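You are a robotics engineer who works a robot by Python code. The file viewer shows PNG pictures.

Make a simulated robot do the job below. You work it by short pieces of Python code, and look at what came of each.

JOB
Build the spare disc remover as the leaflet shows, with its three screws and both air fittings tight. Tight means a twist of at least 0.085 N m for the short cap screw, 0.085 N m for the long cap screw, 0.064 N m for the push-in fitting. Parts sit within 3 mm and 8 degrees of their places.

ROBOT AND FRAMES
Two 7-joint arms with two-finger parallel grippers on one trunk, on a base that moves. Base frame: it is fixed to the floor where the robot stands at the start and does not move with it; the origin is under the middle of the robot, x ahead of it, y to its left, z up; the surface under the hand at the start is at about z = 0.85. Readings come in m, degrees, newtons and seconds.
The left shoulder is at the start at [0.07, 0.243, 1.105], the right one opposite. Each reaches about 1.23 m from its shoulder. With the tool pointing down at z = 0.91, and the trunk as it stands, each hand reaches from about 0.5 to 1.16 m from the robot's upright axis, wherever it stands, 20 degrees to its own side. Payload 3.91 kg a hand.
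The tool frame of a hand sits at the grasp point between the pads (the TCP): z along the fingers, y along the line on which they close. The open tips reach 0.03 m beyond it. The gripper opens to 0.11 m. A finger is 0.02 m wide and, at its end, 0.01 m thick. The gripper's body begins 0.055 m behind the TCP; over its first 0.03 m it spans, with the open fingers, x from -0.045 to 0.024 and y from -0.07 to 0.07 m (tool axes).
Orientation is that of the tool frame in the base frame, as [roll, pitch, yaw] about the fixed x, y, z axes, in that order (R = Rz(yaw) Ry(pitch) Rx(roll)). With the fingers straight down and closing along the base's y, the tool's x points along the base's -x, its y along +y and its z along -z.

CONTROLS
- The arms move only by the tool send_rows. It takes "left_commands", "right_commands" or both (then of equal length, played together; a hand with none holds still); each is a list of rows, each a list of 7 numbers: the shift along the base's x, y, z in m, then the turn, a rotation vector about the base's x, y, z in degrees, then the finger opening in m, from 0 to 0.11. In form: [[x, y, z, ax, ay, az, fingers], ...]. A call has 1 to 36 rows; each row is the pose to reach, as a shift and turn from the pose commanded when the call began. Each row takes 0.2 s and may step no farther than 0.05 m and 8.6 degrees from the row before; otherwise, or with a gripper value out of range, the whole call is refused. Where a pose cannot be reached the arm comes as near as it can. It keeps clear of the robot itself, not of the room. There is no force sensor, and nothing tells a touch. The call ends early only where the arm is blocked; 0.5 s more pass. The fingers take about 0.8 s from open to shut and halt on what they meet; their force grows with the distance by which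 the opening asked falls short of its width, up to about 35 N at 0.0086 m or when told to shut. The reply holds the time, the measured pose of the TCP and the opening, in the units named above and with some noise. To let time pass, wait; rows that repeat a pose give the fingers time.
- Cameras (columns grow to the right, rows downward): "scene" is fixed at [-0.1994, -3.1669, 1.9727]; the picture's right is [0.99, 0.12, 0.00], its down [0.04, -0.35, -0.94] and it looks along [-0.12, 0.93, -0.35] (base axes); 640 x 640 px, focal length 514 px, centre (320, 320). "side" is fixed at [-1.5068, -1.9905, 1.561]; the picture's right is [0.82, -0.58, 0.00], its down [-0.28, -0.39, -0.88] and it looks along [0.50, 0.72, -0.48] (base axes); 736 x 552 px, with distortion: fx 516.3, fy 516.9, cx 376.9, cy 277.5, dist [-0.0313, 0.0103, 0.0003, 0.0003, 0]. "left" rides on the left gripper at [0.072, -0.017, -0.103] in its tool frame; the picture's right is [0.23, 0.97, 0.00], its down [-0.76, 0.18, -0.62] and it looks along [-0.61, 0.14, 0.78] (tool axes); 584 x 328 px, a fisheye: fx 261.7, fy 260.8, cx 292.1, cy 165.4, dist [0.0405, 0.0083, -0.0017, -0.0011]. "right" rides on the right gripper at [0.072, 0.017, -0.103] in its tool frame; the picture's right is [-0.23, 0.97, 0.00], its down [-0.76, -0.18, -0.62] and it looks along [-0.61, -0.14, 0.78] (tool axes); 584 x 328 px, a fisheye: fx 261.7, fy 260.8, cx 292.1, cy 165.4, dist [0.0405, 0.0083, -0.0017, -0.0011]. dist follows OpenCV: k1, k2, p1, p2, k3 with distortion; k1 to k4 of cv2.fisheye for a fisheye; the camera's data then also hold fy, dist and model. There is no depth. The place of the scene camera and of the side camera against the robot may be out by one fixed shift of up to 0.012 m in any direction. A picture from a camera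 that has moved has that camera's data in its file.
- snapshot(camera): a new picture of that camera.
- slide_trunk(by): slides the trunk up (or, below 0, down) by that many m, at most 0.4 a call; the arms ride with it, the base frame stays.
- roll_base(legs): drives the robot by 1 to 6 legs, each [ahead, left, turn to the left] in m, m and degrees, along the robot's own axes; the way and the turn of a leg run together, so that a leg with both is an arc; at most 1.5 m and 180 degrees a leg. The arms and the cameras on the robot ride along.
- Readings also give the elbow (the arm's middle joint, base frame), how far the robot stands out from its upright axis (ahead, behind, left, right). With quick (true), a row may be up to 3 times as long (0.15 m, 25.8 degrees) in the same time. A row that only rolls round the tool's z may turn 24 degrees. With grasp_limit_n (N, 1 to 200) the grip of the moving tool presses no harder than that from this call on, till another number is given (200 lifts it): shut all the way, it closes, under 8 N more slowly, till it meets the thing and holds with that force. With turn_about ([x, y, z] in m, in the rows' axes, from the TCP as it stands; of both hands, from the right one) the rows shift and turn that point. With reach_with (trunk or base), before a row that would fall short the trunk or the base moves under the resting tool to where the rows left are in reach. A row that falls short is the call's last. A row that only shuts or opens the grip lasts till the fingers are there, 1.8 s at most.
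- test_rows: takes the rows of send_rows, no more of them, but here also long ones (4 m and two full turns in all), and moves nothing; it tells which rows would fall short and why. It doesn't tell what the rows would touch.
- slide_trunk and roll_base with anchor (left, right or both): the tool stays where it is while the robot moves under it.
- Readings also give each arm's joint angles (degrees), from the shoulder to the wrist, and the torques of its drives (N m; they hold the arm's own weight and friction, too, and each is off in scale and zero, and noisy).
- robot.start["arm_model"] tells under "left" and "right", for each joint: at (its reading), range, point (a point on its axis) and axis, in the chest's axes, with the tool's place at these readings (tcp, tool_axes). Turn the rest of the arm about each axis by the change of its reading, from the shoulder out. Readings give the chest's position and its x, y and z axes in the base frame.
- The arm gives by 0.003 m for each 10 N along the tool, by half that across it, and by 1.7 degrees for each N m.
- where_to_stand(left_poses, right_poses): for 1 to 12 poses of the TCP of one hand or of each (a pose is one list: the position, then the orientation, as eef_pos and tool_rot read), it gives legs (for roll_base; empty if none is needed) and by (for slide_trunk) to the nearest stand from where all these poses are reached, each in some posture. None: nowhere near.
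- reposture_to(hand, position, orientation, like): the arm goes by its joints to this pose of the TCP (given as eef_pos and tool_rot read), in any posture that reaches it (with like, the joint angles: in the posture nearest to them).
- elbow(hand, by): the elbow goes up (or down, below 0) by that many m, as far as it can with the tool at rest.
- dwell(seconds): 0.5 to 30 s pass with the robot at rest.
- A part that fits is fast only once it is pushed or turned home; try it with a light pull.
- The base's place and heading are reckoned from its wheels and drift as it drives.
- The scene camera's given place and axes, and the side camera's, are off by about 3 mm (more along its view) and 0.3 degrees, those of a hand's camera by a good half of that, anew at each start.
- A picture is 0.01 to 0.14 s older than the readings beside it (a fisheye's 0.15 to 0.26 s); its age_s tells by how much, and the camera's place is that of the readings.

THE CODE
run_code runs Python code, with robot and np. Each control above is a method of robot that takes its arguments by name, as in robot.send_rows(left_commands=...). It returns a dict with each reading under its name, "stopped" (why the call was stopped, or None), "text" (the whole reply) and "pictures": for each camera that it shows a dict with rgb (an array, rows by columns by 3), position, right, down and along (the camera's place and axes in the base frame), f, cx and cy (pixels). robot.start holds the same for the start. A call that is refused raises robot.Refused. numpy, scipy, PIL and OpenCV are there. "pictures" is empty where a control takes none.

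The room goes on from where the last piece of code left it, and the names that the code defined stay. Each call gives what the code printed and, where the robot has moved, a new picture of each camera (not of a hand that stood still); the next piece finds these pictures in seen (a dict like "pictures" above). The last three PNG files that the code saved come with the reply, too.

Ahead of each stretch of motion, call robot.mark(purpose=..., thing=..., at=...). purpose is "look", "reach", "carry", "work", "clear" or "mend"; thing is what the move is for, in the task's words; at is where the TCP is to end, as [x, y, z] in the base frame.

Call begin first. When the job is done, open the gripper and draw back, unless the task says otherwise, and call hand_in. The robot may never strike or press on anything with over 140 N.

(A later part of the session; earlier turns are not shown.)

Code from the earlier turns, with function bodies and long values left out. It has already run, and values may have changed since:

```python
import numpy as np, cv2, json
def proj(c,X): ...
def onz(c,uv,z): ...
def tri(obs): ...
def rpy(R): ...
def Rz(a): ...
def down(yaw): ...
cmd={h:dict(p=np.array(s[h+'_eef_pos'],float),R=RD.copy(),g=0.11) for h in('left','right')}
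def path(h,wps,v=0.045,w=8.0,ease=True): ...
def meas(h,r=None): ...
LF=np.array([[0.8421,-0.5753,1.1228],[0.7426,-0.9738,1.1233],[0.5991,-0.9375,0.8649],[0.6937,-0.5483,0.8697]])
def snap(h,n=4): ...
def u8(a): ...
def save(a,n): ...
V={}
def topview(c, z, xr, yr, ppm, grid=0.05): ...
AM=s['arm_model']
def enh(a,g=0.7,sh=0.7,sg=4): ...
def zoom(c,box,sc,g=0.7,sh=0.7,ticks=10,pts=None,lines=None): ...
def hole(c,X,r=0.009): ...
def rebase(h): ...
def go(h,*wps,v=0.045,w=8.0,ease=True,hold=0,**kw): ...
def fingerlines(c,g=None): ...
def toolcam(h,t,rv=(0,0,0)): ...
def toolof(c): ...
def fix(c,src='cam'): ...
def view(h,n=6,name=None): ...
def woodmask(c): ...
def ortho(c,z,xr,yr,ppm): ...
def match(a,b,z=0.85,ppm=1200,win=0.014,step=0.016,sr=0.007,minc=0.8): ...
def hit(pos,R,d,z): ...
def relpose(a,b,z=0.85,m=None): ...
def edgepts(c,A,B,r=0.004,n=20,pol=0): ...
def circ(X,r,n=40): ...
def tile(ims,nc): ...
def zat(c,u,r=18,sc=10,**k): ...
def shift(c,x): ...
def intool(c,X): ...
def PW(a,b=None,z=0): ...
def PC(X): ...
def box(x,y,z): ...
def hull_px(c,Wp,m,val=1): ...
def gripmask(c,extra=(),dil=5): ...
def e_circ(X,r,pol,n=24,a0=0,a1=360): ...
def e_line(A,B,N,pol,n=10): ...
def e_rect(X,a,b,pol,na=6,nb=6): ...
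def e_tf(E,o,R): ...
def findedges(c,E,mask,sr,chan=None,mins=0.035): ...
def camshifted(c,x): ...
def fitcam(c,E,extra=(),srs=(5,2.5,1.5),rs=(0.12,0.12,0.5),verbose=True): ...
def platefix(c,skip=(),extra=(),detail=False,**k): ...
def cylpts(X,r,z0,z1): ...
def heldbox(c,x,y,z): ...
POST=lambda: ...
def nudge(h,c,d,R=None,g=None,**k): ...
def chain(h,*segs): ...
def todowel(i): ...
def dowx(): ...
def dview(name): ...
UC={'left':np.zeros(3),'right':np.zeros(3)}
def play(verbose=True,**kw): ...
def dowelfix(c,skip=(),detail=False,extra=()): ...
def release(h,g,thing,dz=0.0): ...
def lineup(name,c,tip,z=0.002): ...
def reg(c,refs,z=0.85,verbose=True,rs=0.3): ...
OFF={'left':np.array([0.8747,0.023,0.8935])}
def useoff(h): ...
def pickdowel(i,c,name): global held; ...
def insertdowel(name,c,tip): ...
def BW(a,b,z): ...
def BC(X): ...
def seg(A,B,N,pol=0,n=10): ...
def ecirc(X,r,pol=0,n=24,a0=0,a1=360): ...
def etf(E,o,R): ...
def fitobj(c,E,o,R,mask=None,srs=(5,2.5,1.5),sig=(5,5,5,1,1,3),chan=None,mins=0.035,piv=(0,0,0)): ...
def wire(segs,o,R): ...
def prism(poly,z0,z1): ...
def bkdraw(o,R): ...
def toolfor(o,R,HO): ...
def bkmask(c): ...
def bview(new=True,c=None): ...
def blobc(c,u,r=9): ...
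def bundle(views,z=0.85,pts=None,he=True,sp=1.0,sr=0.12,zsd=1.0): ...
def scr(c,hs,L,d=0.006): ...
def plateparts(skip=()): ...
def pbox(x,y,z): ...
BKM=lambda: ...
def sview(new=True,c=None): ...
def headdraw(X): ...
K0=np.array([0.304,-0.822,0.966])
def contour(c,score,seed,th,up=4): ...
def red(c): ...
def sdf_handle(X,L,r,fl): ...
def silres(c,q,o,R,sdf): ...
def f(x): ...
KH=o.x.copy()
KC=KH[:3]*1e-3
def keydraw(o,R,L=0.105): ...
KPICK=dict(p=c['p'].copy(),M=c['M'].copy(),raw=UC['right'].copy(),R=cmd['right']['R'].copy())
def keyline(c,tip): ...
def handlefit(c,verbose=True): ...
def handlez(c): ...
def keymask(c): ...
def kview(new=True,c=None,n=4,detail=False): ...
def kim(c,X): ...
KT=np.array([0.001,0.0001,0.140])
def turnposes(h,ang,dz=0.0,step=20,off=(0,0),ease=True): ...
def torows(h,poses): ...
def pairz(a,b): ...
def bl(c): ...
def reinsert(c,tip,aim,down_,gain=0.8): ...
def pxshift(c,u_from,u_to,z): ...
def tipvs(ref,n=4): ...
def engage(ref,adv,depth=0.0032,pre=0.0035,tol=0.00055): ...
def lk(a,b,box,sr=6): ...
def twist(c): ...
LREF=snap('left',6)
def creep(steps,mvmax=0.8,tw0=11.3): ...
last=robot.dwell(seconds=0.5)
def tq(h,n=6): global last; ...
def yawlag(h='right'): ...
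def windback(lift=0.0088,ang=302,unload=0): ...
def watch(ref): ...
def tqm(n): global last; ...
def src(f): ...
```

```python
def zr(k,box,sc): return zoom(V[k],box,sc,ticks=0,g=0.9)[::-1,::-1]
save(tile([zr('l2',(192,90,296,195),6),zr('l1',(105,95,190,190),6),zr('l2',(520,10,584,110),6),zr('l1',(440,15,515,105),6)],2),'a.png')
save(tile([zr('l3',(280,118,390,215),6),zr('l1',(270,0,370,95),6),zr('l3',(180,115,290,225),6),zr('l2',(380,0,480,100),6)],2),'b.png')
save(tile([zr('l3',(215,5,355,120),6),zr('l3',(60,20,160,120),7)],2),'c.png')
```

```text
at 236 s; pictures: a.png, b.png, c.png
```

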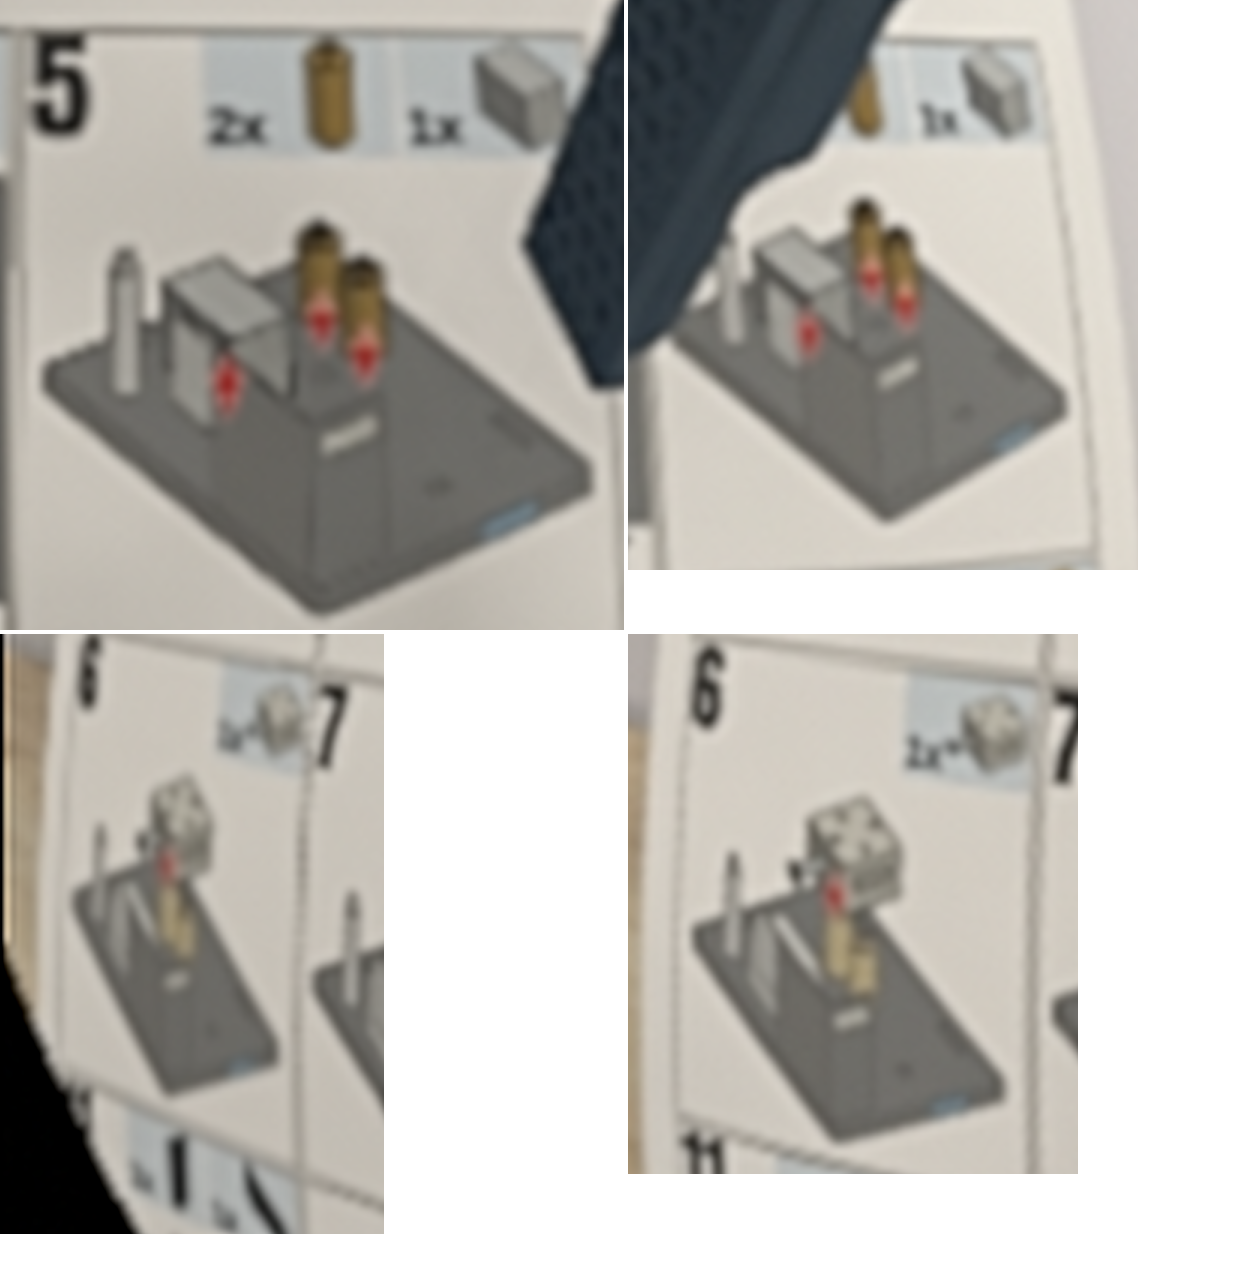

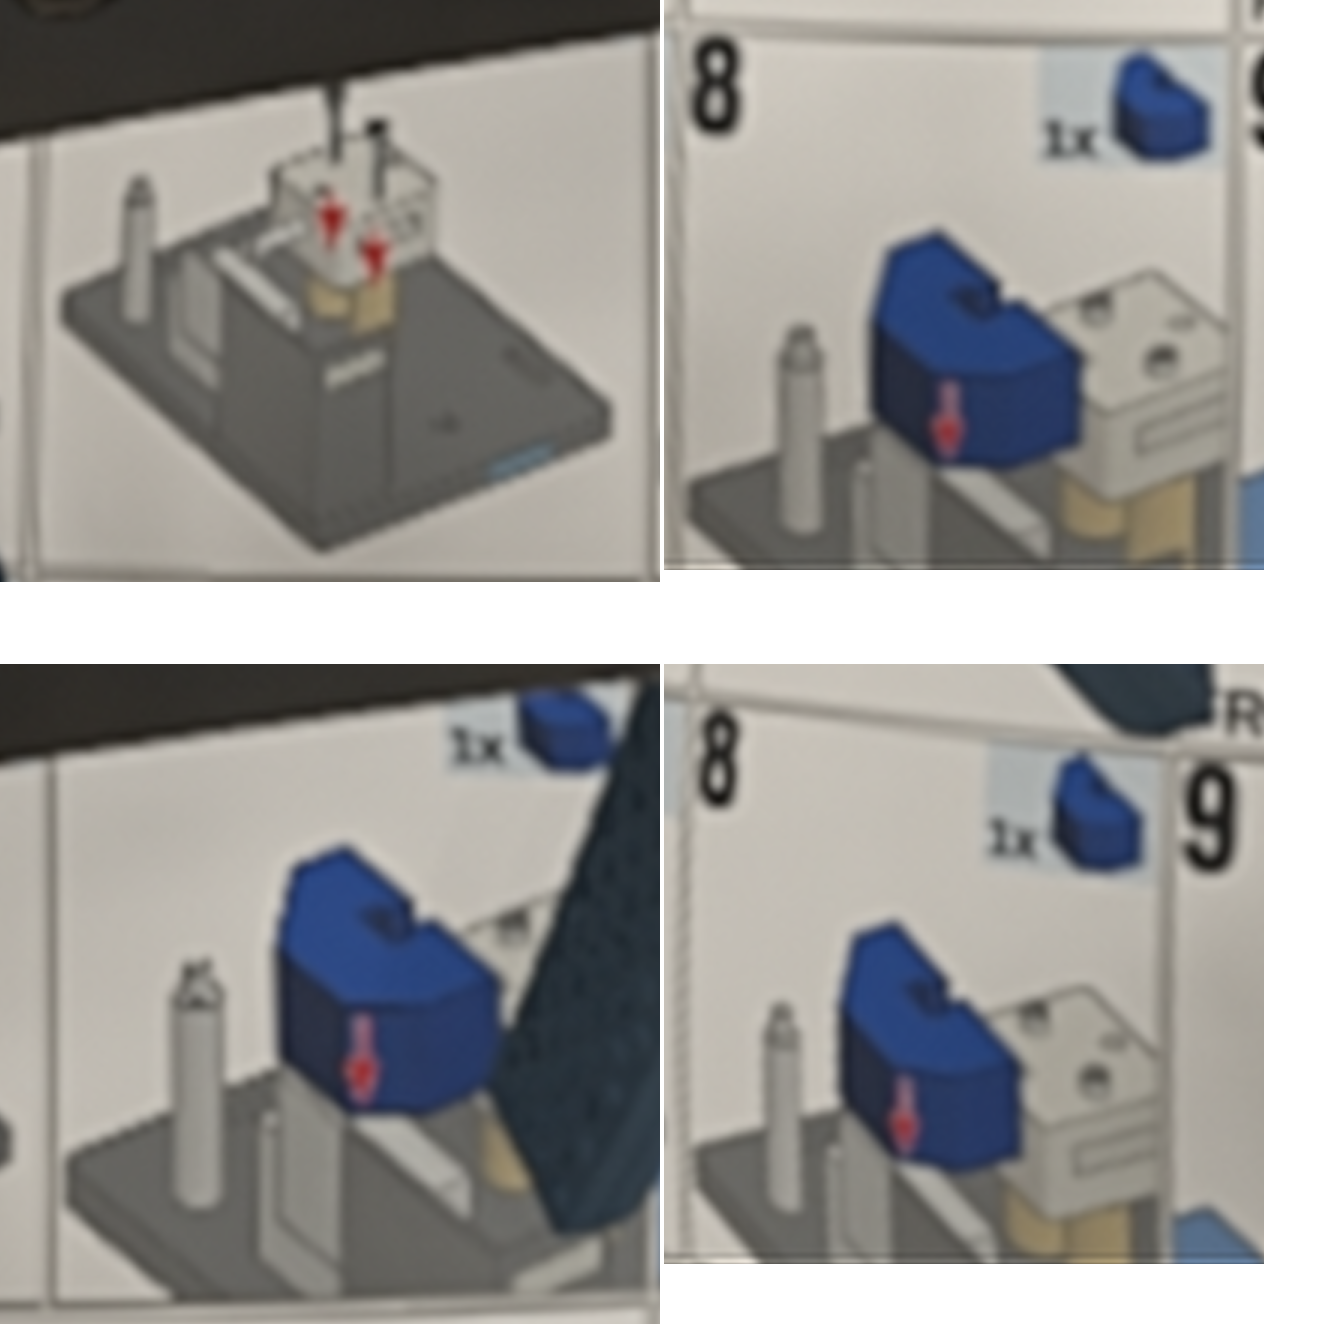

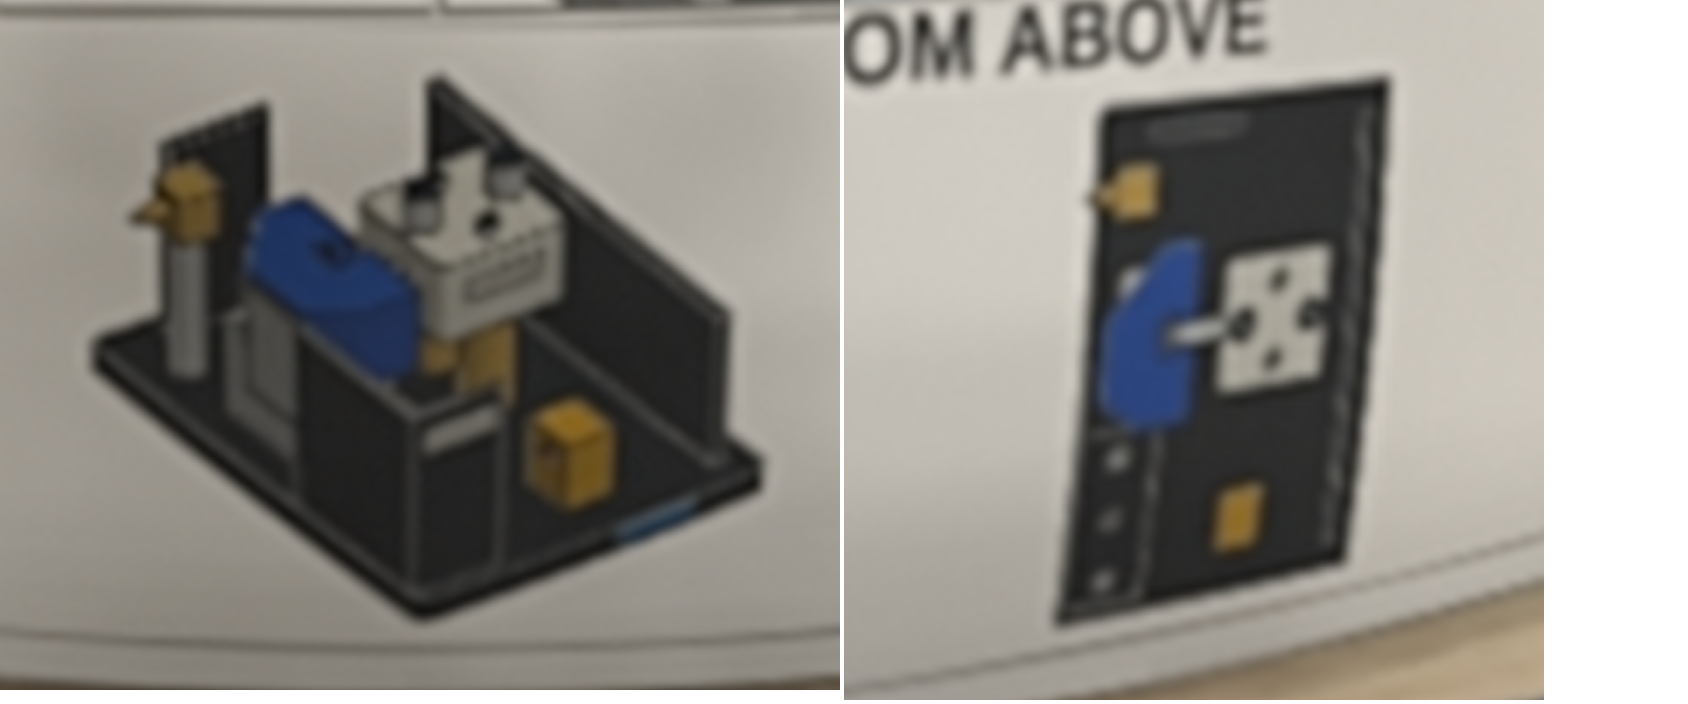

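```python
for k in ['ss1','k1','k2','k3','k4','k5','k8']:
    c=V[k]; print(k,c['p'],'cp',c['cp'],np.round(rpy(c['M']),1),c['q'],c.get('reg'),c['g'])
print(OFF,UC,cmd['right']['p']-UC['right'])
print(KH,KC,K0,KT)
save(tile([u8(V[k]['rgb']) for k in ['k2','k3','k4','k5']],2),'a.png')
```

```text
ss1 [ 0.3949 -0.5578  0.9655] cp [ 0.395 -0.559  0.965] [ 179.9   -0.2 -115.1] [79.3, 108.6, -70.0, 136.7, 99.2, -94.2, -35.8] None 0.02
k1 [ 0.3085 -0.8087  1.0408] cp [ 0.309 -0.807  1.04 ] [ 179.8   -0.1 -110.1] [80.3, 121.9, -68.1, 114.2, 100.2, -100.1, -75.7] True 0.1098
k2 [ 0.3034 -0.8184  0.9901] cp [ 0.3034 -0.8211  0.9918] [-179.8   -0.1 -110. ] [80.6, 123.2, -74.3, 114.3, 97.9, -94.6, -77.6] True 0.0976
k3 [ 0.3037 -0.8211  0.992 ] cp [ 0.3032 -0.8236  0.9933] [ 179.9    0.2 -110. ] [80.5, 123.0, -74.1, 114.0, 98.1, -94.9, -77.9] True 0.084
k4 [ 0.3454 -0.8043  1.0682] cp [ 0.3432 -0.8036  1.0683] [ 179.9    0.1 -110.1] [75.7, 118.5, -62.3, 111.9, 102.2, -101.0, -73.6] None 0.084
k5 [0.8256 0.0602 1.0247] cp [0.824  0.0599 1.0268] [-179.7    0.3   30.2] [96.2, 18.9, -82.6, 85.7, 94.6, -99.3, -142.8] None 0.084
k8 [0.8238 0.0584 1.017 ] cp [0.8233 0.0593 1.0178] [179.7   0.1  90.5] [103.7, 19.4, -93.8, 86.1, 102.2, -90.9, 156.3] None 0.084
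{'left': array([0.876 , 0.0235, 0.8945]), 'right': array([ 0.3595, -0.6583,  1.0598]), 'rightP': array([ 0.3586, -0.6595,  1.0595])} {'left': array([0.0554, 0.263 , 0.0695]), 'right': array([ 0.4658,  0.7201, -0.045 ])} [ 0.3586 -0.6595  1.0595]
[ 303.4085 -821.1472  971.7524  -20.0794   -0.1763   83.2215    9.1295    7.0065] [ 0.3034 -0.8211  0.9718] [ 0.304 -0.822  0.966] [0.001  0.0001 0.14  ]
at 236 s; pictures: a.png
```

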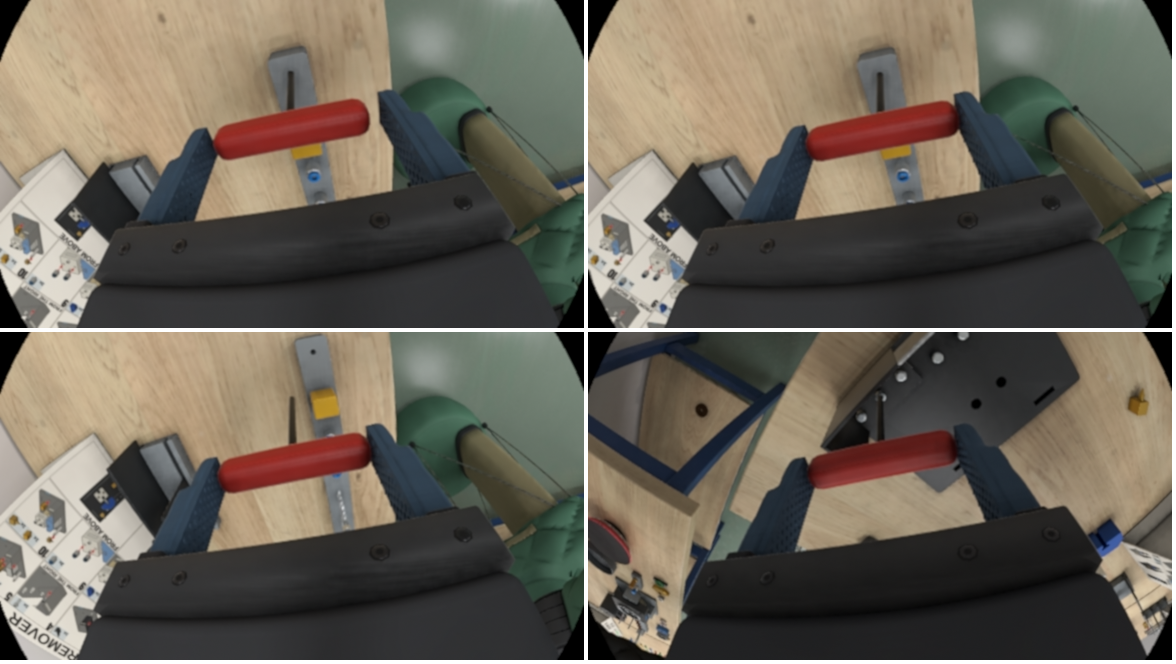

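```python
h='right'; useoff(h)
p0=cmd[h]['p'].copy(); R0=Rz(2.5)@cmd[h]['R']; Rk=KPICK['R']
tgt=np.array([0.3034,-0.8211,1.0166+0.008])
print(p0)
segs=[([(p0+[0,0,0.001],R0,None)],dict(ease=False)),
      ([(p0+[0,0,0.010],None,None)],dict(v=0.0045,ease=False)),
      ([(p0+[0,-0.004,0.06],None,None),(p0+[-0.015,-0.035,0.115],Rz(3)@R0,None),((0.52,-0.42,1.135),Rz(45)@R0,None),((0.325,-0.785,1.12),Rk,None),(tgt+[0.002,0.004,0.05],None,None)],dict(v=0.04)),
      ([(tgt,None,None)],dict(v=0.02))]
ps=chain(h,*segs)
r=robot.test_rows(right_commands=torows(h,ps[::2])); print(r['text'][:400], len(ps))
```

```text
[0.8253 0.0618 1.0148]
right hand would fall short: row 13, 14, 15, 16, 17, 18, 19 (row 13: joint 1, 6 at its end (1 is at the shoulder); short by 0.036 m and 2.0 degrees; another posture of the arm reaches the last pose; with reach_with the robot looks for a place from which the rows are in reach) 38
at 236 s; pictures: scene, side
```

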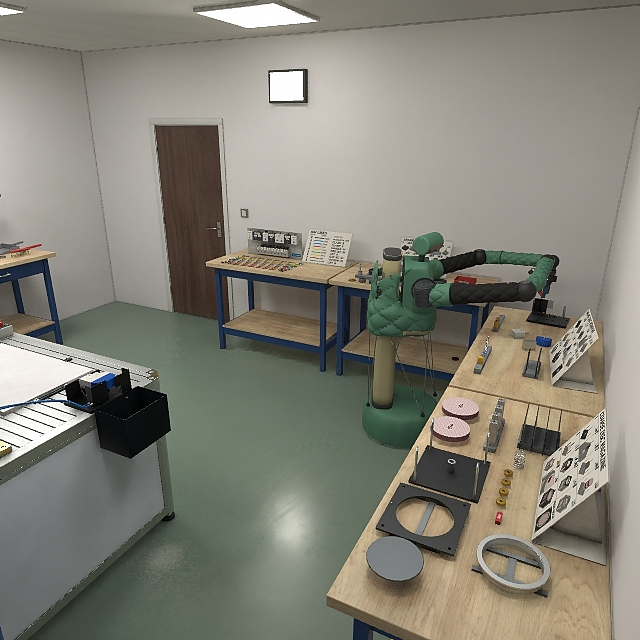

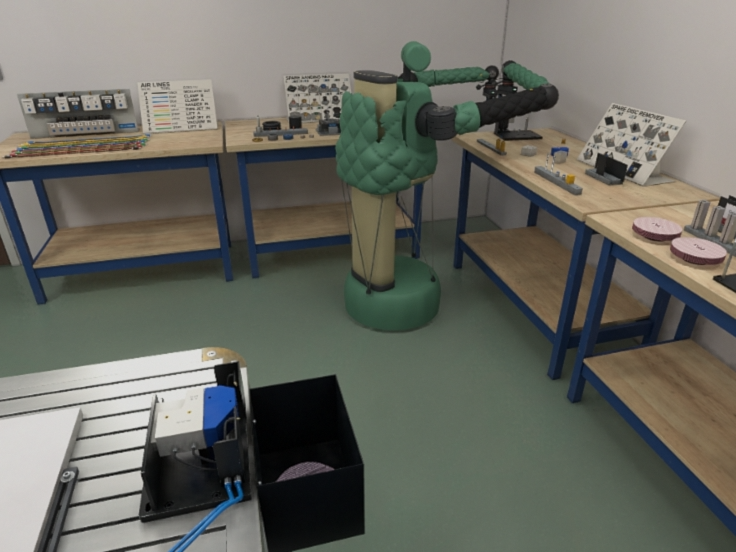

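```python
print(AM['right']['range'])
robot.mark(purpose='clear',thing='hex key',at=list(map(float,p0+[0,0,0.115])))
ps=chain(h,*segs[:2]); ps+=path(h,[(ps[-1][0]+[0,-0.001,0.004],ps[-1][1],None)],v=1,ease=False)
play(right=ps)
cl=snap('left',3); print('plate px',lk(LREF,cl,(62,165,104,193),12)[0]-lk(LREF,cl,(100,40,165,160))[0]); print(handlez(snap('right',3)))
b={k:meas(k)[0] for k in('left','right')}; cz=last['chest position'][2]
last=robot.slide_trunk(by=0.105); print(last['stopped'])
for k in b:
    d=meas(k)[0]-b[k]; print(k,d); 
print(last['chest position'][2]-cz, last['right_joint angles'], last['left_joint angles'])
```

```text
[[-66.0, 170.0], [-23.0, 147.0], [-147.0, 147.0], [2.0, 144.0], [-164.0, 164.0], [-115.0, 115.0], [-172.0, 172.0]]
right pos [0.8278 0.0597 1.0282] err mm [ 2.5 -1.1 -0.6] rot err [-0.3  0.1 -0.3] open 0.084 q [100.4, 18.7, -86.1, 84.6, 98.6, -97.9, 67.3] t 237.8
plate px [ 0.003  -0.0755]
(np.float64(127.72), np.float64(36.46), array([135.1, 132. , 123.8, 120. ]))
None
left [-0.0004 -0.0007  0.1042]
right [-0.0005  0.0009  0.1026]
0.10850000000000004 [100.3, 18.8, -86.2, 84.8, 98.6, -97.7, 67.5] [97.4, 40.2, -90.2, 78.1, -85.9, 95.2, -167.0]
at 240 s; pictures: scene, right, left, side
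```

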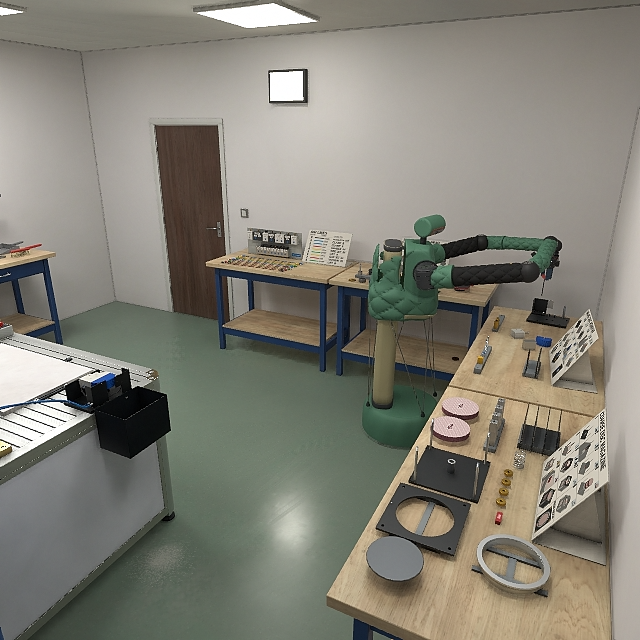

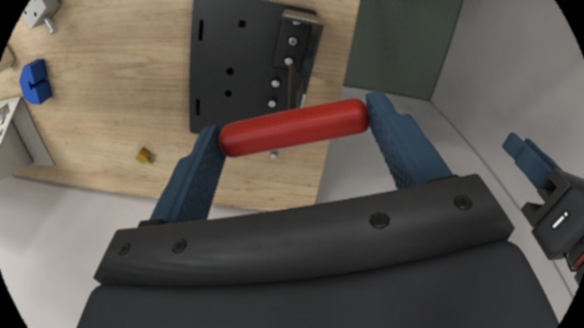

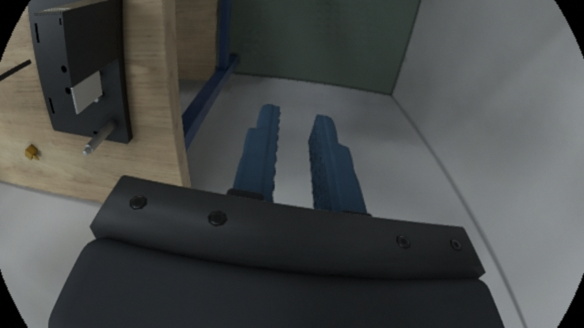

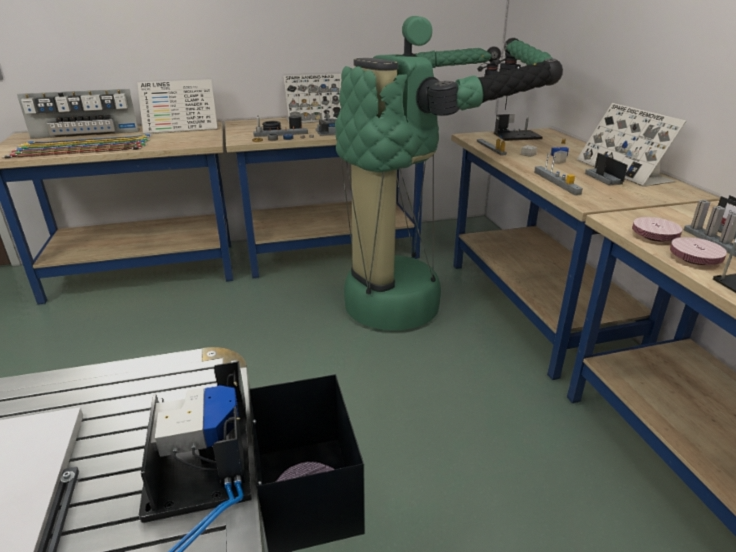

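```python
for k in('left','right'):
    cmd[k]['p']=cmd[k]['p']+[0,0,0.104]; UC[k]=UC[k]+[0,0,0.104]
c=view('right',8,'ov1'); cl=view('left',6,'ov1L')
p0=cmd[h]['p'].copy(); R0=cmd[h]['R']
segs=[([((0.56,-0.42,1.125),Rz(45)@R0,None),((0.325,-0.785,1.11),Rk,None),(tgt+[0.002,0.004,0.045],None,None)],dict(v=0.045)),
      ([(tgt,None,None)],dict(v=0.02))]
ps=chain(h,*segs)
r=robot.test_rows(right_commands=torows(h,ps)); print(r['text'][:400], len(ps))
```

```text
cam-tool [0.8276 0.0608 1.1315] vs reading mm [0.3 0.2 0.7] vs cmd [ 2.3 -0.  -1.3] rot [-0.24  0.01 -0.26]
cam-tool [0.931  0.2882 1.0687] vs reading mm [-1.   0.2  0.3] vs cmd [-0.4  1.7  0.7] rot [-0.09 -0.04 -0.08]
every row is in reach 29
at 240 s; pictures: scene, side
```

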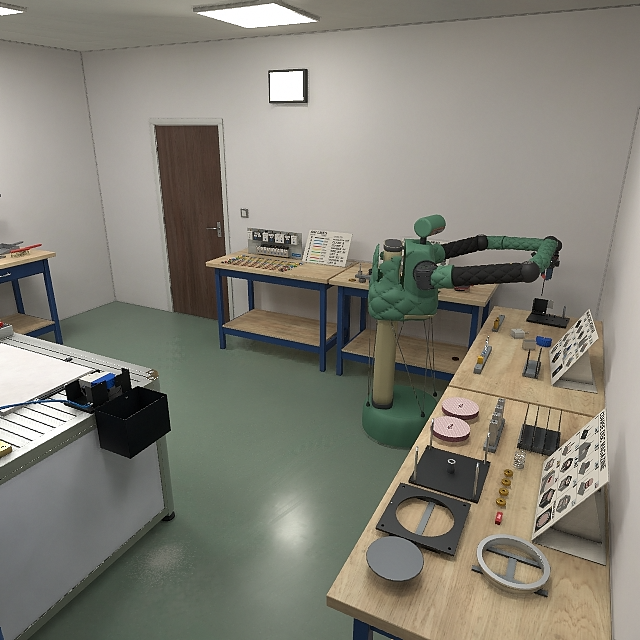

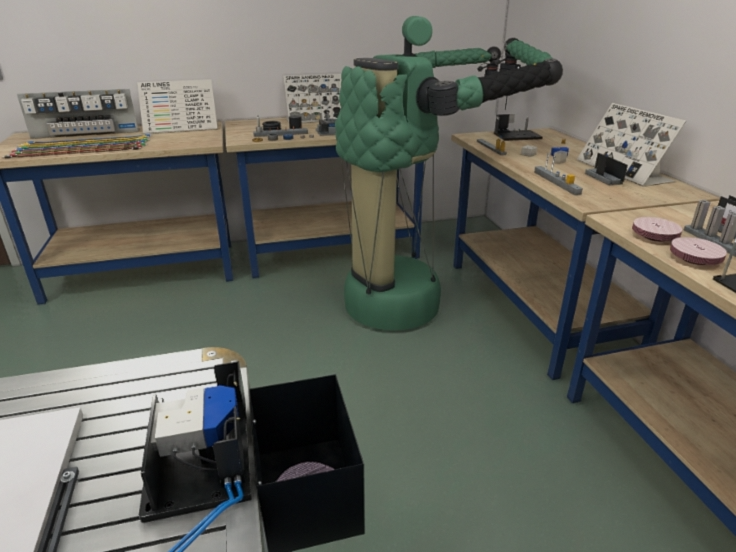

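```python
robot.mark(purpose='carry',thing='hex key',at=[0.3034,-0.8211,0.9955])
play(right=ps+[ps[-1]]*2)
c=view('right',6,'kb1'); reg(c,[V['k1'],V['k3'],V['k2']],0.85)
KHOLE=np.array([0.3032,-0.8216,0.8768])
tip=c['p']+c['M']@KT; print('tip-hole',np.round((tip-KHOLE)*1e3,2),handlez(c))
print('at pick: shaft at rack top',(KPICK['p']+KPICK['M']@np.array([KT[0]*.8,KT[1],0.115])-KHOLE)*1e3)
Hh,dd=hole(c,KHOLE,0.006); print(Hh,dd)
save(zat(c,KHOLE,30,12,lines=[circ(KHOLE,0.003),circ(tip,0.0022)]),'a.png')
```

```text
right pos [ 0.3028 -0.8222  1.0227] err mm [-0.6 -1.1 -1.9] rot err [ 0.   0.1 -0. ] open 0.084 q [83.4, 123.1, -80.4, 115.0, 94.8, -91.9, -77.5] t 246.5
cam-tool [ 0.3048 -0.8228  1.0224] vs reading mm [ 2.  -0.6 -0.3] vs cmd [ 1.4 -1.7 -2.2] rot [ 0.05 -0.01 -0.11]
reg [-0.81  1.31  0.45 -0.01  0.11  0.05] sd [0.02 0.04 0.03] n 516 rms 0.62 tool [ 0.3038 -0.8215  1.0227] true-raw [ 359.9 -658.7 1057.9]
tip-hole [-0.13 -0.67  5.92] (np.float64(125.78), np.float64(35.1), array([133.1, 129.8, 122. , 118.2]))
at pick: shaft at rack top [-0.0468  0.1959  0.1922]
[ 0.3045 -0.8194  0.8768] 0.00720927445836884
at 247 s; pictures: scene, right, side, a.png
```

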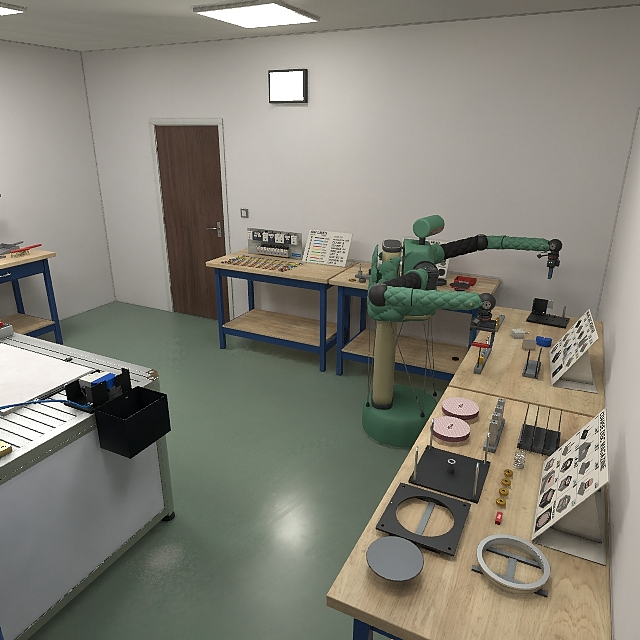

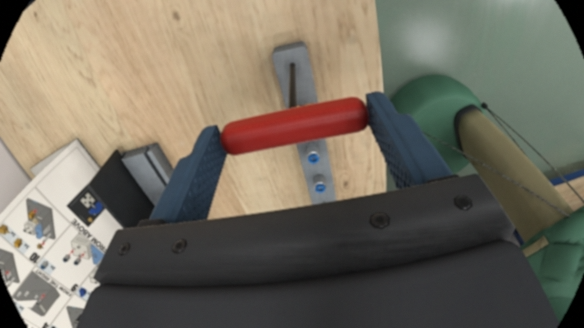

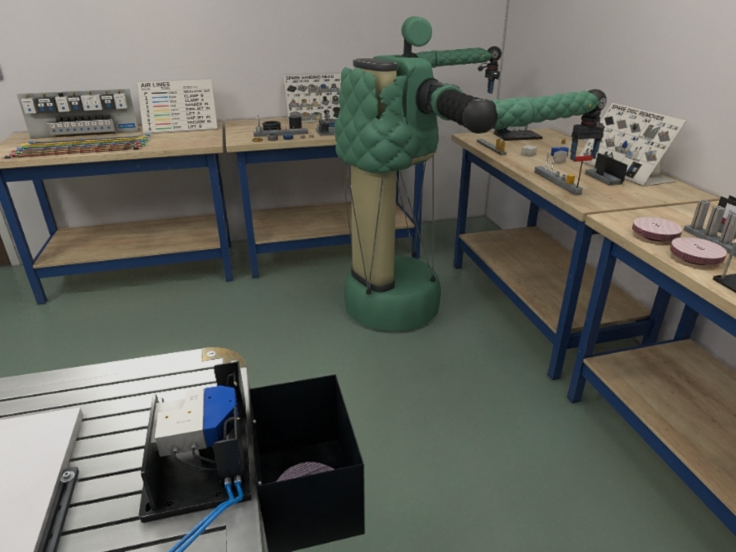

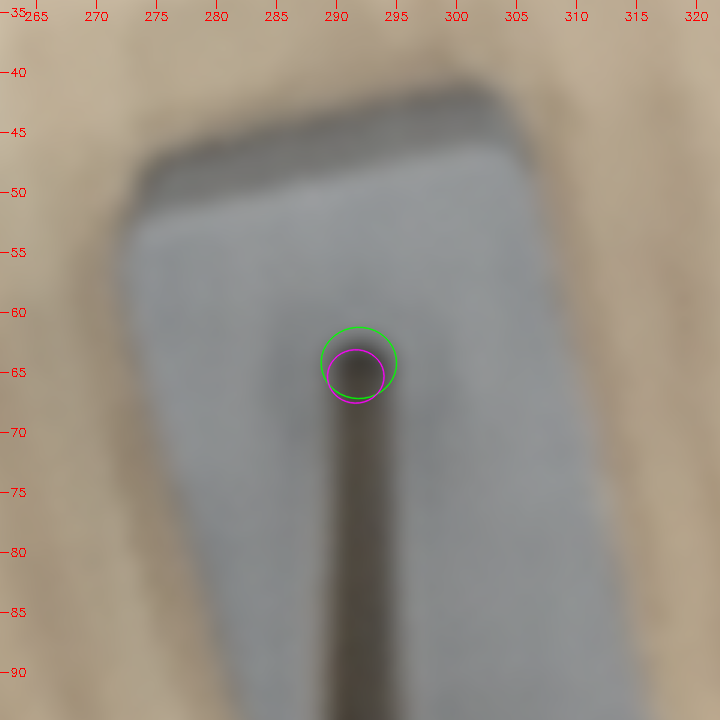

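```python
KT2=KT+[0,0,0.0022]
p=cmd[h]['p']+[0.0001,0.0006,0]
ps=chain(h,([(p+[0,0,-0.002],None,None)],dict(v=0.003,ease=False)),([(p+[0,0,-0.009],None,None)],dict(v=0.0025,ease=False)))
play(right=ps+[ps[-1]]*2)
c=view('right',4,'kb2'); reg(c,[V['k1'],V['k3'],V['k2']],0.85)
tip=c['p']+c['M']@KT2; print('tip-hole',np.round((tip-KHOLE)*1e3,2),handlez(c), last['right_joint torques'])
```

```text
right pos [ 0.3041 -0.8228  1.0165] err mm [ 0.6 -2.3  0.9] rot err [-0.   0.2 -0.1] open 0.084 q [83.1, 123.0, -81.0, 115.0, 94.5, -91.2, -77.4] t 247.8
cam-tool [ 0.3057 -0.8219  1.0169] vs reading mm [1.6 0.9 0.4] vs cmd [ 2.2 -1.4  1.3] rot [-0.1   0.22 -0.14]
reg [-1.    1.15 -0.72  0.03  0.04  0.08] sd [0.02 0.04 0.03] n 514 rms 0.61 tool [ 0.3046 -0.8206  1.0162] true-raw [ 360.6 -658.4 1060.4]
tip-hole [ 0.28 -0.13 -2.78] (np.float64(125.81), np.float64(35.09), array([133.1, 129.8, 122.1, 118.2])) [-8.84, 4.44, 16.92, -1.44, 0.67, -0.02, -0.09]
at 248 s; pictures: scene, right, side
```

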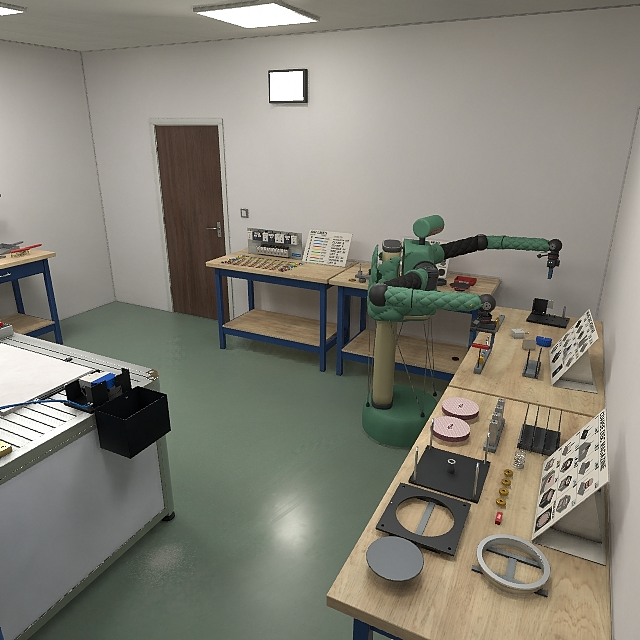

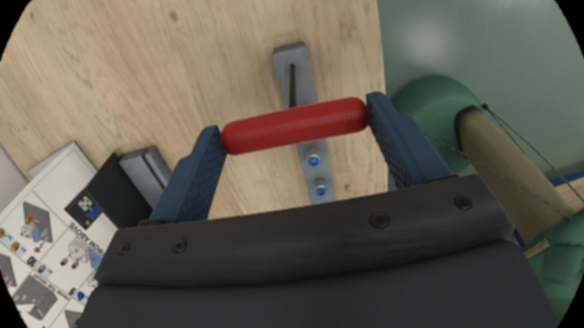

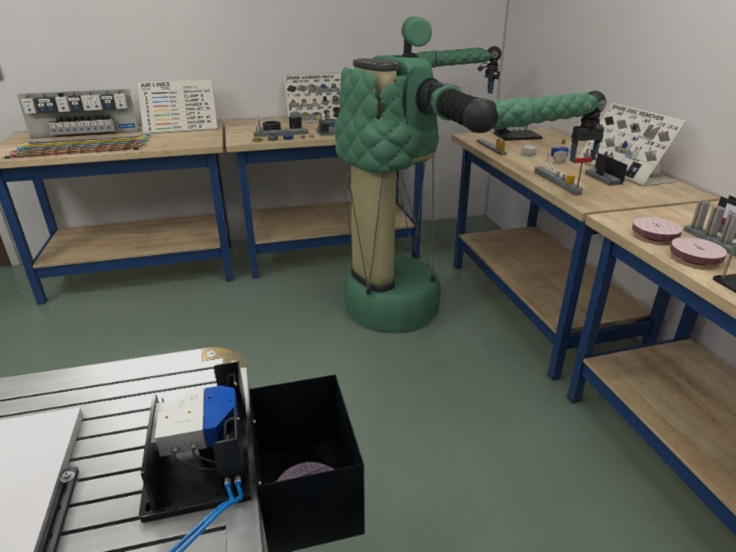

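```python
p=cmd[h]['p']+[-0.0003,0,0]
go(h,(p+[0,0,-0.007],None,None),v=0.004,ease=False,hold=1)
c=view('right',3,'kb3'); reg(c,[V['k1'],V['k3'],V['k2']],0.85)
tip=c['p']+c['M']@KT2; e=(tip-KHOLE); print('tip-hole',np.round(e*1e3,2),handlez(c), last['right_joint torques'])
if e[2]<-0.007 and abs(handlez(c)[0]-125.8)<0.6:
    go(h,(cmd[h]['p']+[0,0,-0.020-e[2]],None,None),v=0.005,ease=False,hold=1)
    c=view('right',3,'kb4'); reg(c,[V['k1'],V['k3'],V['k2']],0.85)
    tip=c['p']+c['M']@KT2; e=(tip-KHOLE); print('tip-hole',np.round(e*1e3,2),handlez(c), last['right_joint torques'])
```

```text
right pos [ 0.3048 -0.8228  1.0086] err mm [ 1.6 -2.3 -0. ] rot err [-0.4 -0.1 -0.1] open 0.084 q [83.0, 123.3, -82.0, 115.4, 93.9, -89.9, -77.3] t 248.7
cam-tool [ 0.3042 -0.8215  1.0068] vs reading mm [-0.6  1.3 -1.8] vs cmd [ 1.  -1.  -1.8] rot [-0.37 -0.06 -0.17]
reg [-0.67  1.71  1.06 -0.04 -0.05  0.1 ] sd [0.02 0.04 0.03] n 500 rms 0.7 tool [ 0.3035 -0.8198  1.0079] true-raw [ 359.8 -657.6 1059.1]
tip-hole [  0.13  -0.13 -11.09] (np.float64(125.69), np.float64(34.89), array([133.1, 129.8, 121.7, 118.2])) [-7.58, 5.3, 17.24, -0.09, 1.1, -0.45, -0.02]
right pos [ 0.3038 -0.8231  1.0003] err mm [ 0.6 -2.6  0.6] rot err [-0.2  0.1 -0.1] open 0.084 q [82.8, 123.2, -82.8, 115.3, 93.8, -89.0, -77.5] t 249.4
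cam-tool [ 0.3037 -0.8226  0.9993] vs reading mm [-0.1  0.5 -1. ] vs cmd [ 0.5 -2.1 -0.4] rot [-0.19 -0.   -0.27]
reg [ 0.18  2.44  3.4  -0.07 -0.05  0.21] sd [0.03 0.05 0.03] n 487 rms 0.91 tool [ 0.3037 -0.8201  1.0026] true-raw [ 360.  -657.9 1062.8]
tip-hole [  0.21  -0.06 -16.35] (np.float64(125.68), np.float64(34.91), array([133.1, 129.8, 121.6, 118.2])) [-9.4, 4.15, 16.97, -0.77, 0.67, -0.39, -0.14]
at 249 s; pictures: scene, right, side
```

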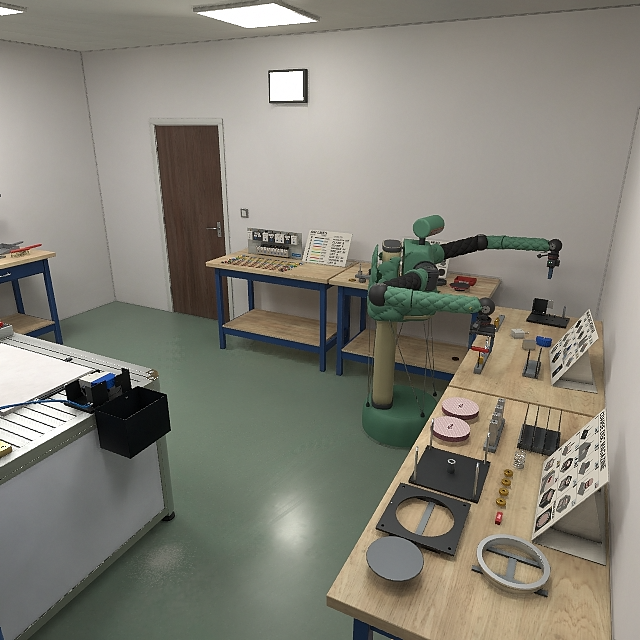

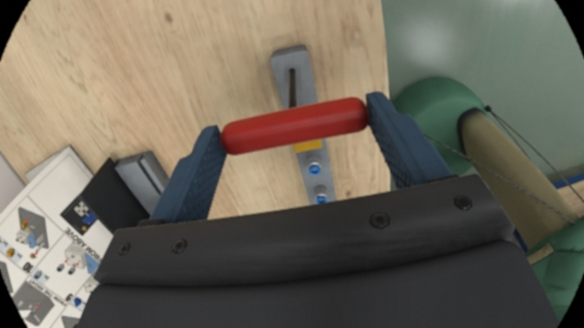

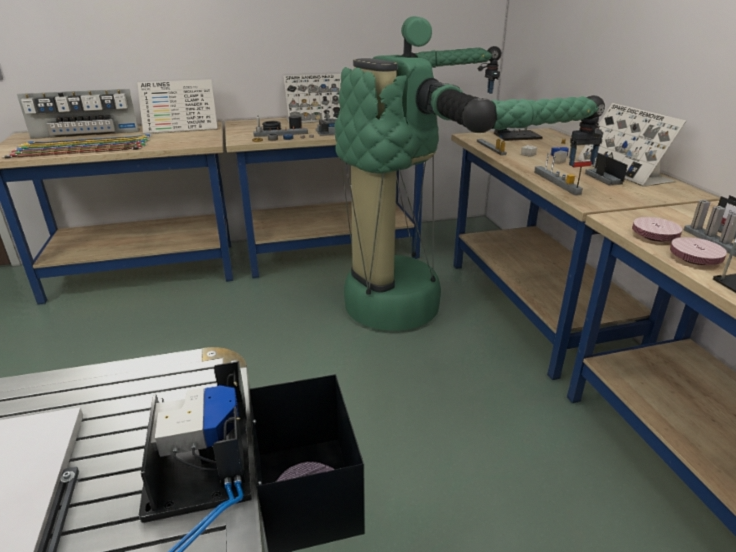

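```python
ims=[]
for k,c in V.items():
    if 'p' not in c: continue
    u=proj(c,(0.62,-0.485,0.89))[0]; d=(np.array((0.62,-0.485,0.89))-c['position'])
    if d@c['along']>0 and 15<u[0]<570 and 10<u[1]<320 and gripmask(c)[int(u[1]),int(u[0])]==0: print(k,np.round(u),round(np.linalg.norm(d),2),c.get('reg')); ims.append(zat(c,u,40,5))
save(tile(ims,3),'a.png')
```

```text
r1 [441.  25.] 0.35 None
rackA1 [ 15. 177.] 0.49 None
at 249 s; pictures: a.png
```

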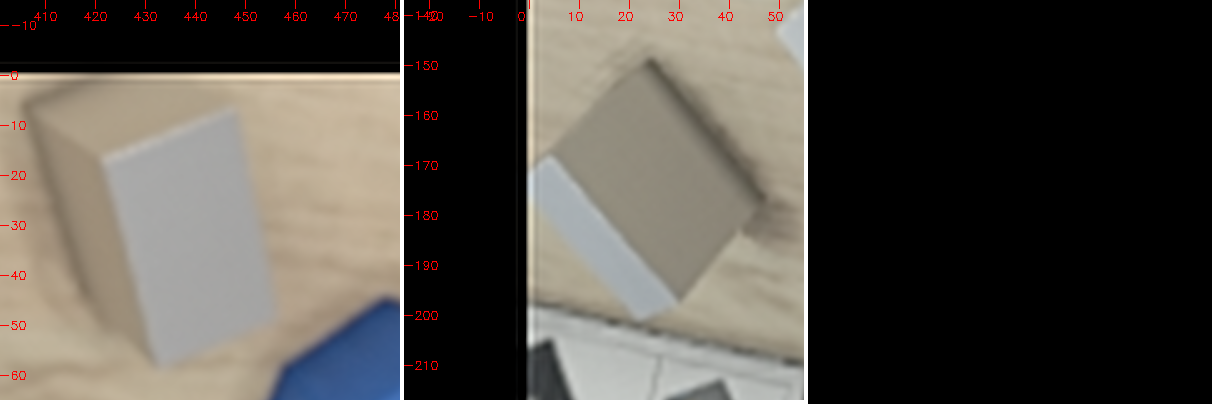

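```python
a,b=V['r1'],V['rackA1']
P1,e1=tri([(a,(448,6.5)),(b,(4.5,168))]); P2,e2=tri([(a,(456.5,48.5)),(b,(30,197))]); P3,e3=tri([(a,(433,59)),(b,(22,201))]); print(P1,e1,P2,e2,P3,e3)
z=np.mean([P1[2],P2[2],P3[2]]); Q=onz(a,[(422,17),(448,6.5),(456.5,48.5),(433,59)],z); print(Q,Q.mean(0),np.linalg.norm(Q-np.roll(Q,1,0),axis=1), np.degrees(np.arctan2(*(Q[2]+Q[3]-Q[0]-Q[1])[1::-1])))
print(onz(b,[(24,148.5),(47.5,177)],0.85))
save(topview(a,0.895,(0.5,0.8),(-0.6,-0.25),2500),'a.png')
```

```text
[ 0.5964 -0.4775  0.8987] [array([0.2, 0.8]), array([-0.2, -0.6])] [ 0.6546 -0.469   0.8984] [array([0.2, 0.6]), array([-0.1, -0.5])] [ 0.66   -0.5038  0.899 ] [array([0.2, 0.6]), array([-0.1, -0.5])]
[[ 0.6002 -0.5122  0.8987]
 [ 0.5954 -0.4777  0.8987]
 [ 0.6535 -0.4695  0.8987]
 [ 0.6593 -0.5039  0.8987]] [ 0.6271 -0.4908  0.8987] [0.0596 0.0348 0.0586 0.0349] 8.039663758979428
[[ 0.5976 -0.4814  0.85  ]
 [ 0.6572 -0.4716  0.85  ]]
at 249 s; pictures: a.png
```

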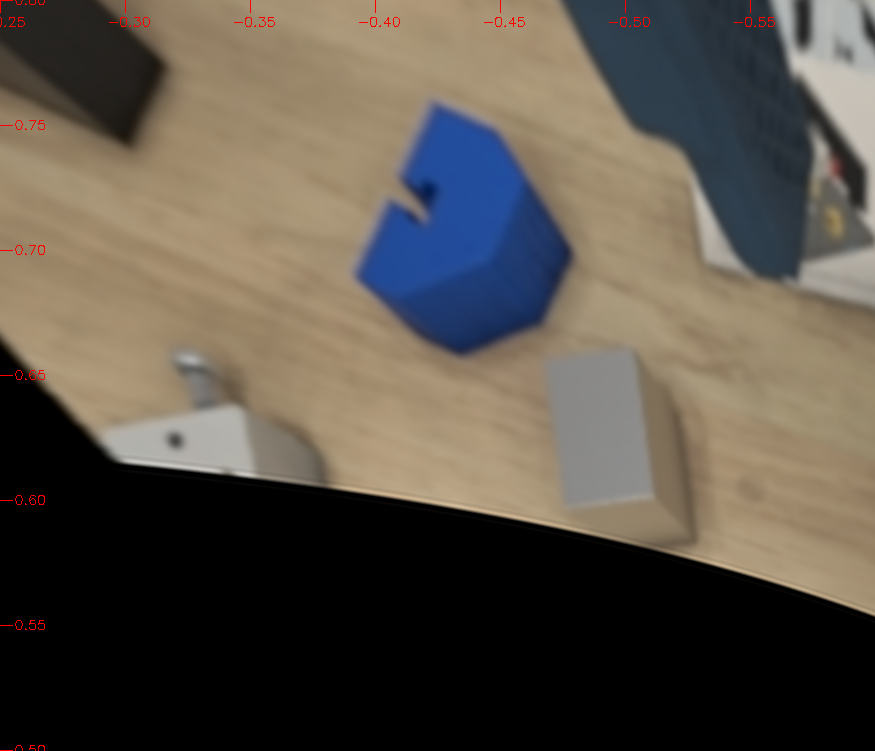

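```python
BL=dict(o=np.array([0.6271,-0.4908,0.85]),yaw=8.0)
robot.mark(purpose='clear',thing='hex key',at=list(map(float,cmd[h]['p']+[0,0,0.04])))
go(h,(cmd[h]['p']+[0,0,-0.001],None,0.104),hold=1,verbose=False)
c=view('right',4,'kb5'); reg(c,[V['k1'],V['k3'],V['k2']],0.85)
p=cmd[h]['p'].copy(); hov=BL['o']+Rz(8)@[0.012,0,0]+[0,0,0.115]
robot.mark(purpose='reach',thing='grey block',at=list(map(float,BL['o']+[0.007,0,0.057])))
ps=chain(h,([(p+[0,0,0.035],None,None),(p+[0.03,0.03,0.055],down(66),0.104),((0.57,-0.54,1.02),down(12),0.062),(hov,down(8),0.06)],dict(v=0.045)))
r=robot.test_rows(right_commands=torows(h,ps)); print(r['text'][:300], len(ps))
if 'every row' in r['text']:
    play(right=ps+[ps[-1]]*2)
    c=view('right',8,'bl1')
```

```text
cam-tool [ 0.3038 -0.8214  0.9985] vs reading mm [-1.1  0.1 -0.9] vs cmd [ 0.6 -0.9 -0.2] rot [-0.17 -0.01 -0.21]
reg [ 0.04  1.39  0.49 -0.12 -0.03  0.14] sd [0.02 0.04 0.03] n 494 rms 0.69 tool [ 0.3038 -0.8201  0.9989] true-raw [ 360.1 -657.9 1060. ]
every row is in reach 13
right pos [ 0.6423 -0.4886  0.9634] err mm [ 3.3  0.5 -1.6] rot err [ 0.2 -0.1  0.3] open 0.06 q [74.4, 78.1, -73.0, 116.5, 87.6, -92.5, 29.7] t 253.4
cam-tool [ 0.6414 -0.4888  0.963 ] vs reading mm [-0.9 -0.2 -0.4] vs cmd [ 2.4  0.3 -2. ] rot [ 0.16 -0.13  0.18]
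at 253 s; pictures: scene, right, side
```

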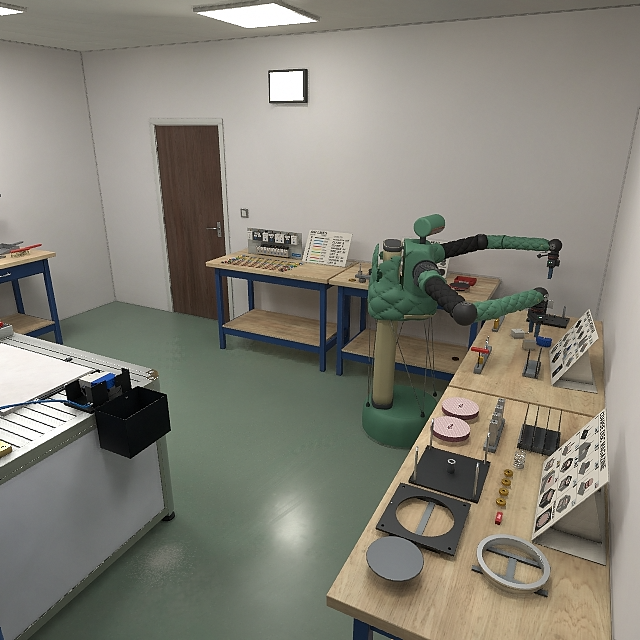

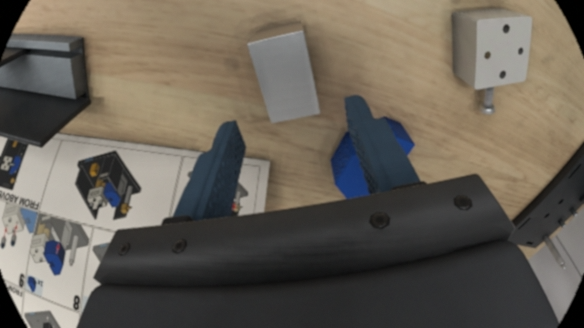

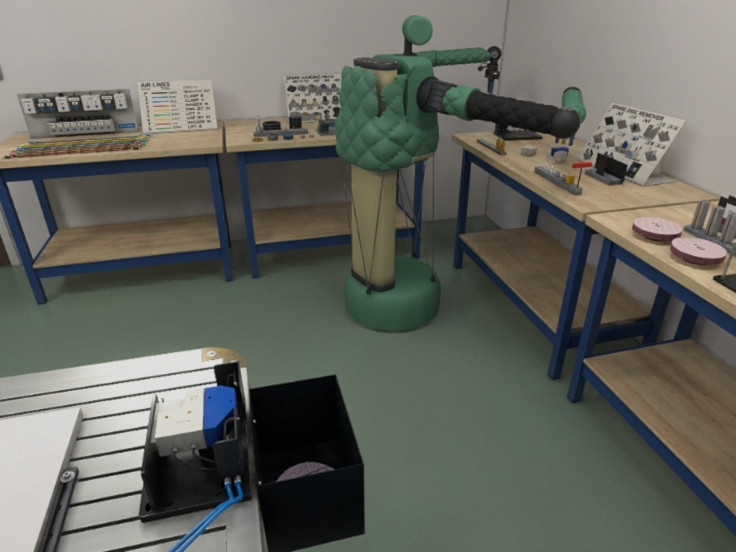

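```python
c=V['bl1']; reg(c,[V['r1'],V['rackB1']],0.85)
def boxw(a,b,hh,z0=0): return prism([(-a/2,-b/2),(a/2,-b/2),(a/2,b/2),(-a/2,b/2)],z0,hh)
save(zoom(c,(230,10,340,135),8,lines=[wire(boxw(59,35,49),BL['o'],Rz(8))]),'a.png')
save(zoom(c,(230,10,340,135),8),'b.png')
save(zoom(c,(440,0,545,125),8),'c.png')
```

```text
reg [-0.42  0.28  1.08  0.04  0.07  0.  ] sd [0.22 0.18 0.13] n 98 rms 0.86 tool [ 0.6409 -0.4885  0.964 ] true-raw [ 361.4 -657.6 1058.8]
at 253 s; pictures: a.png, b.png, c.png
```

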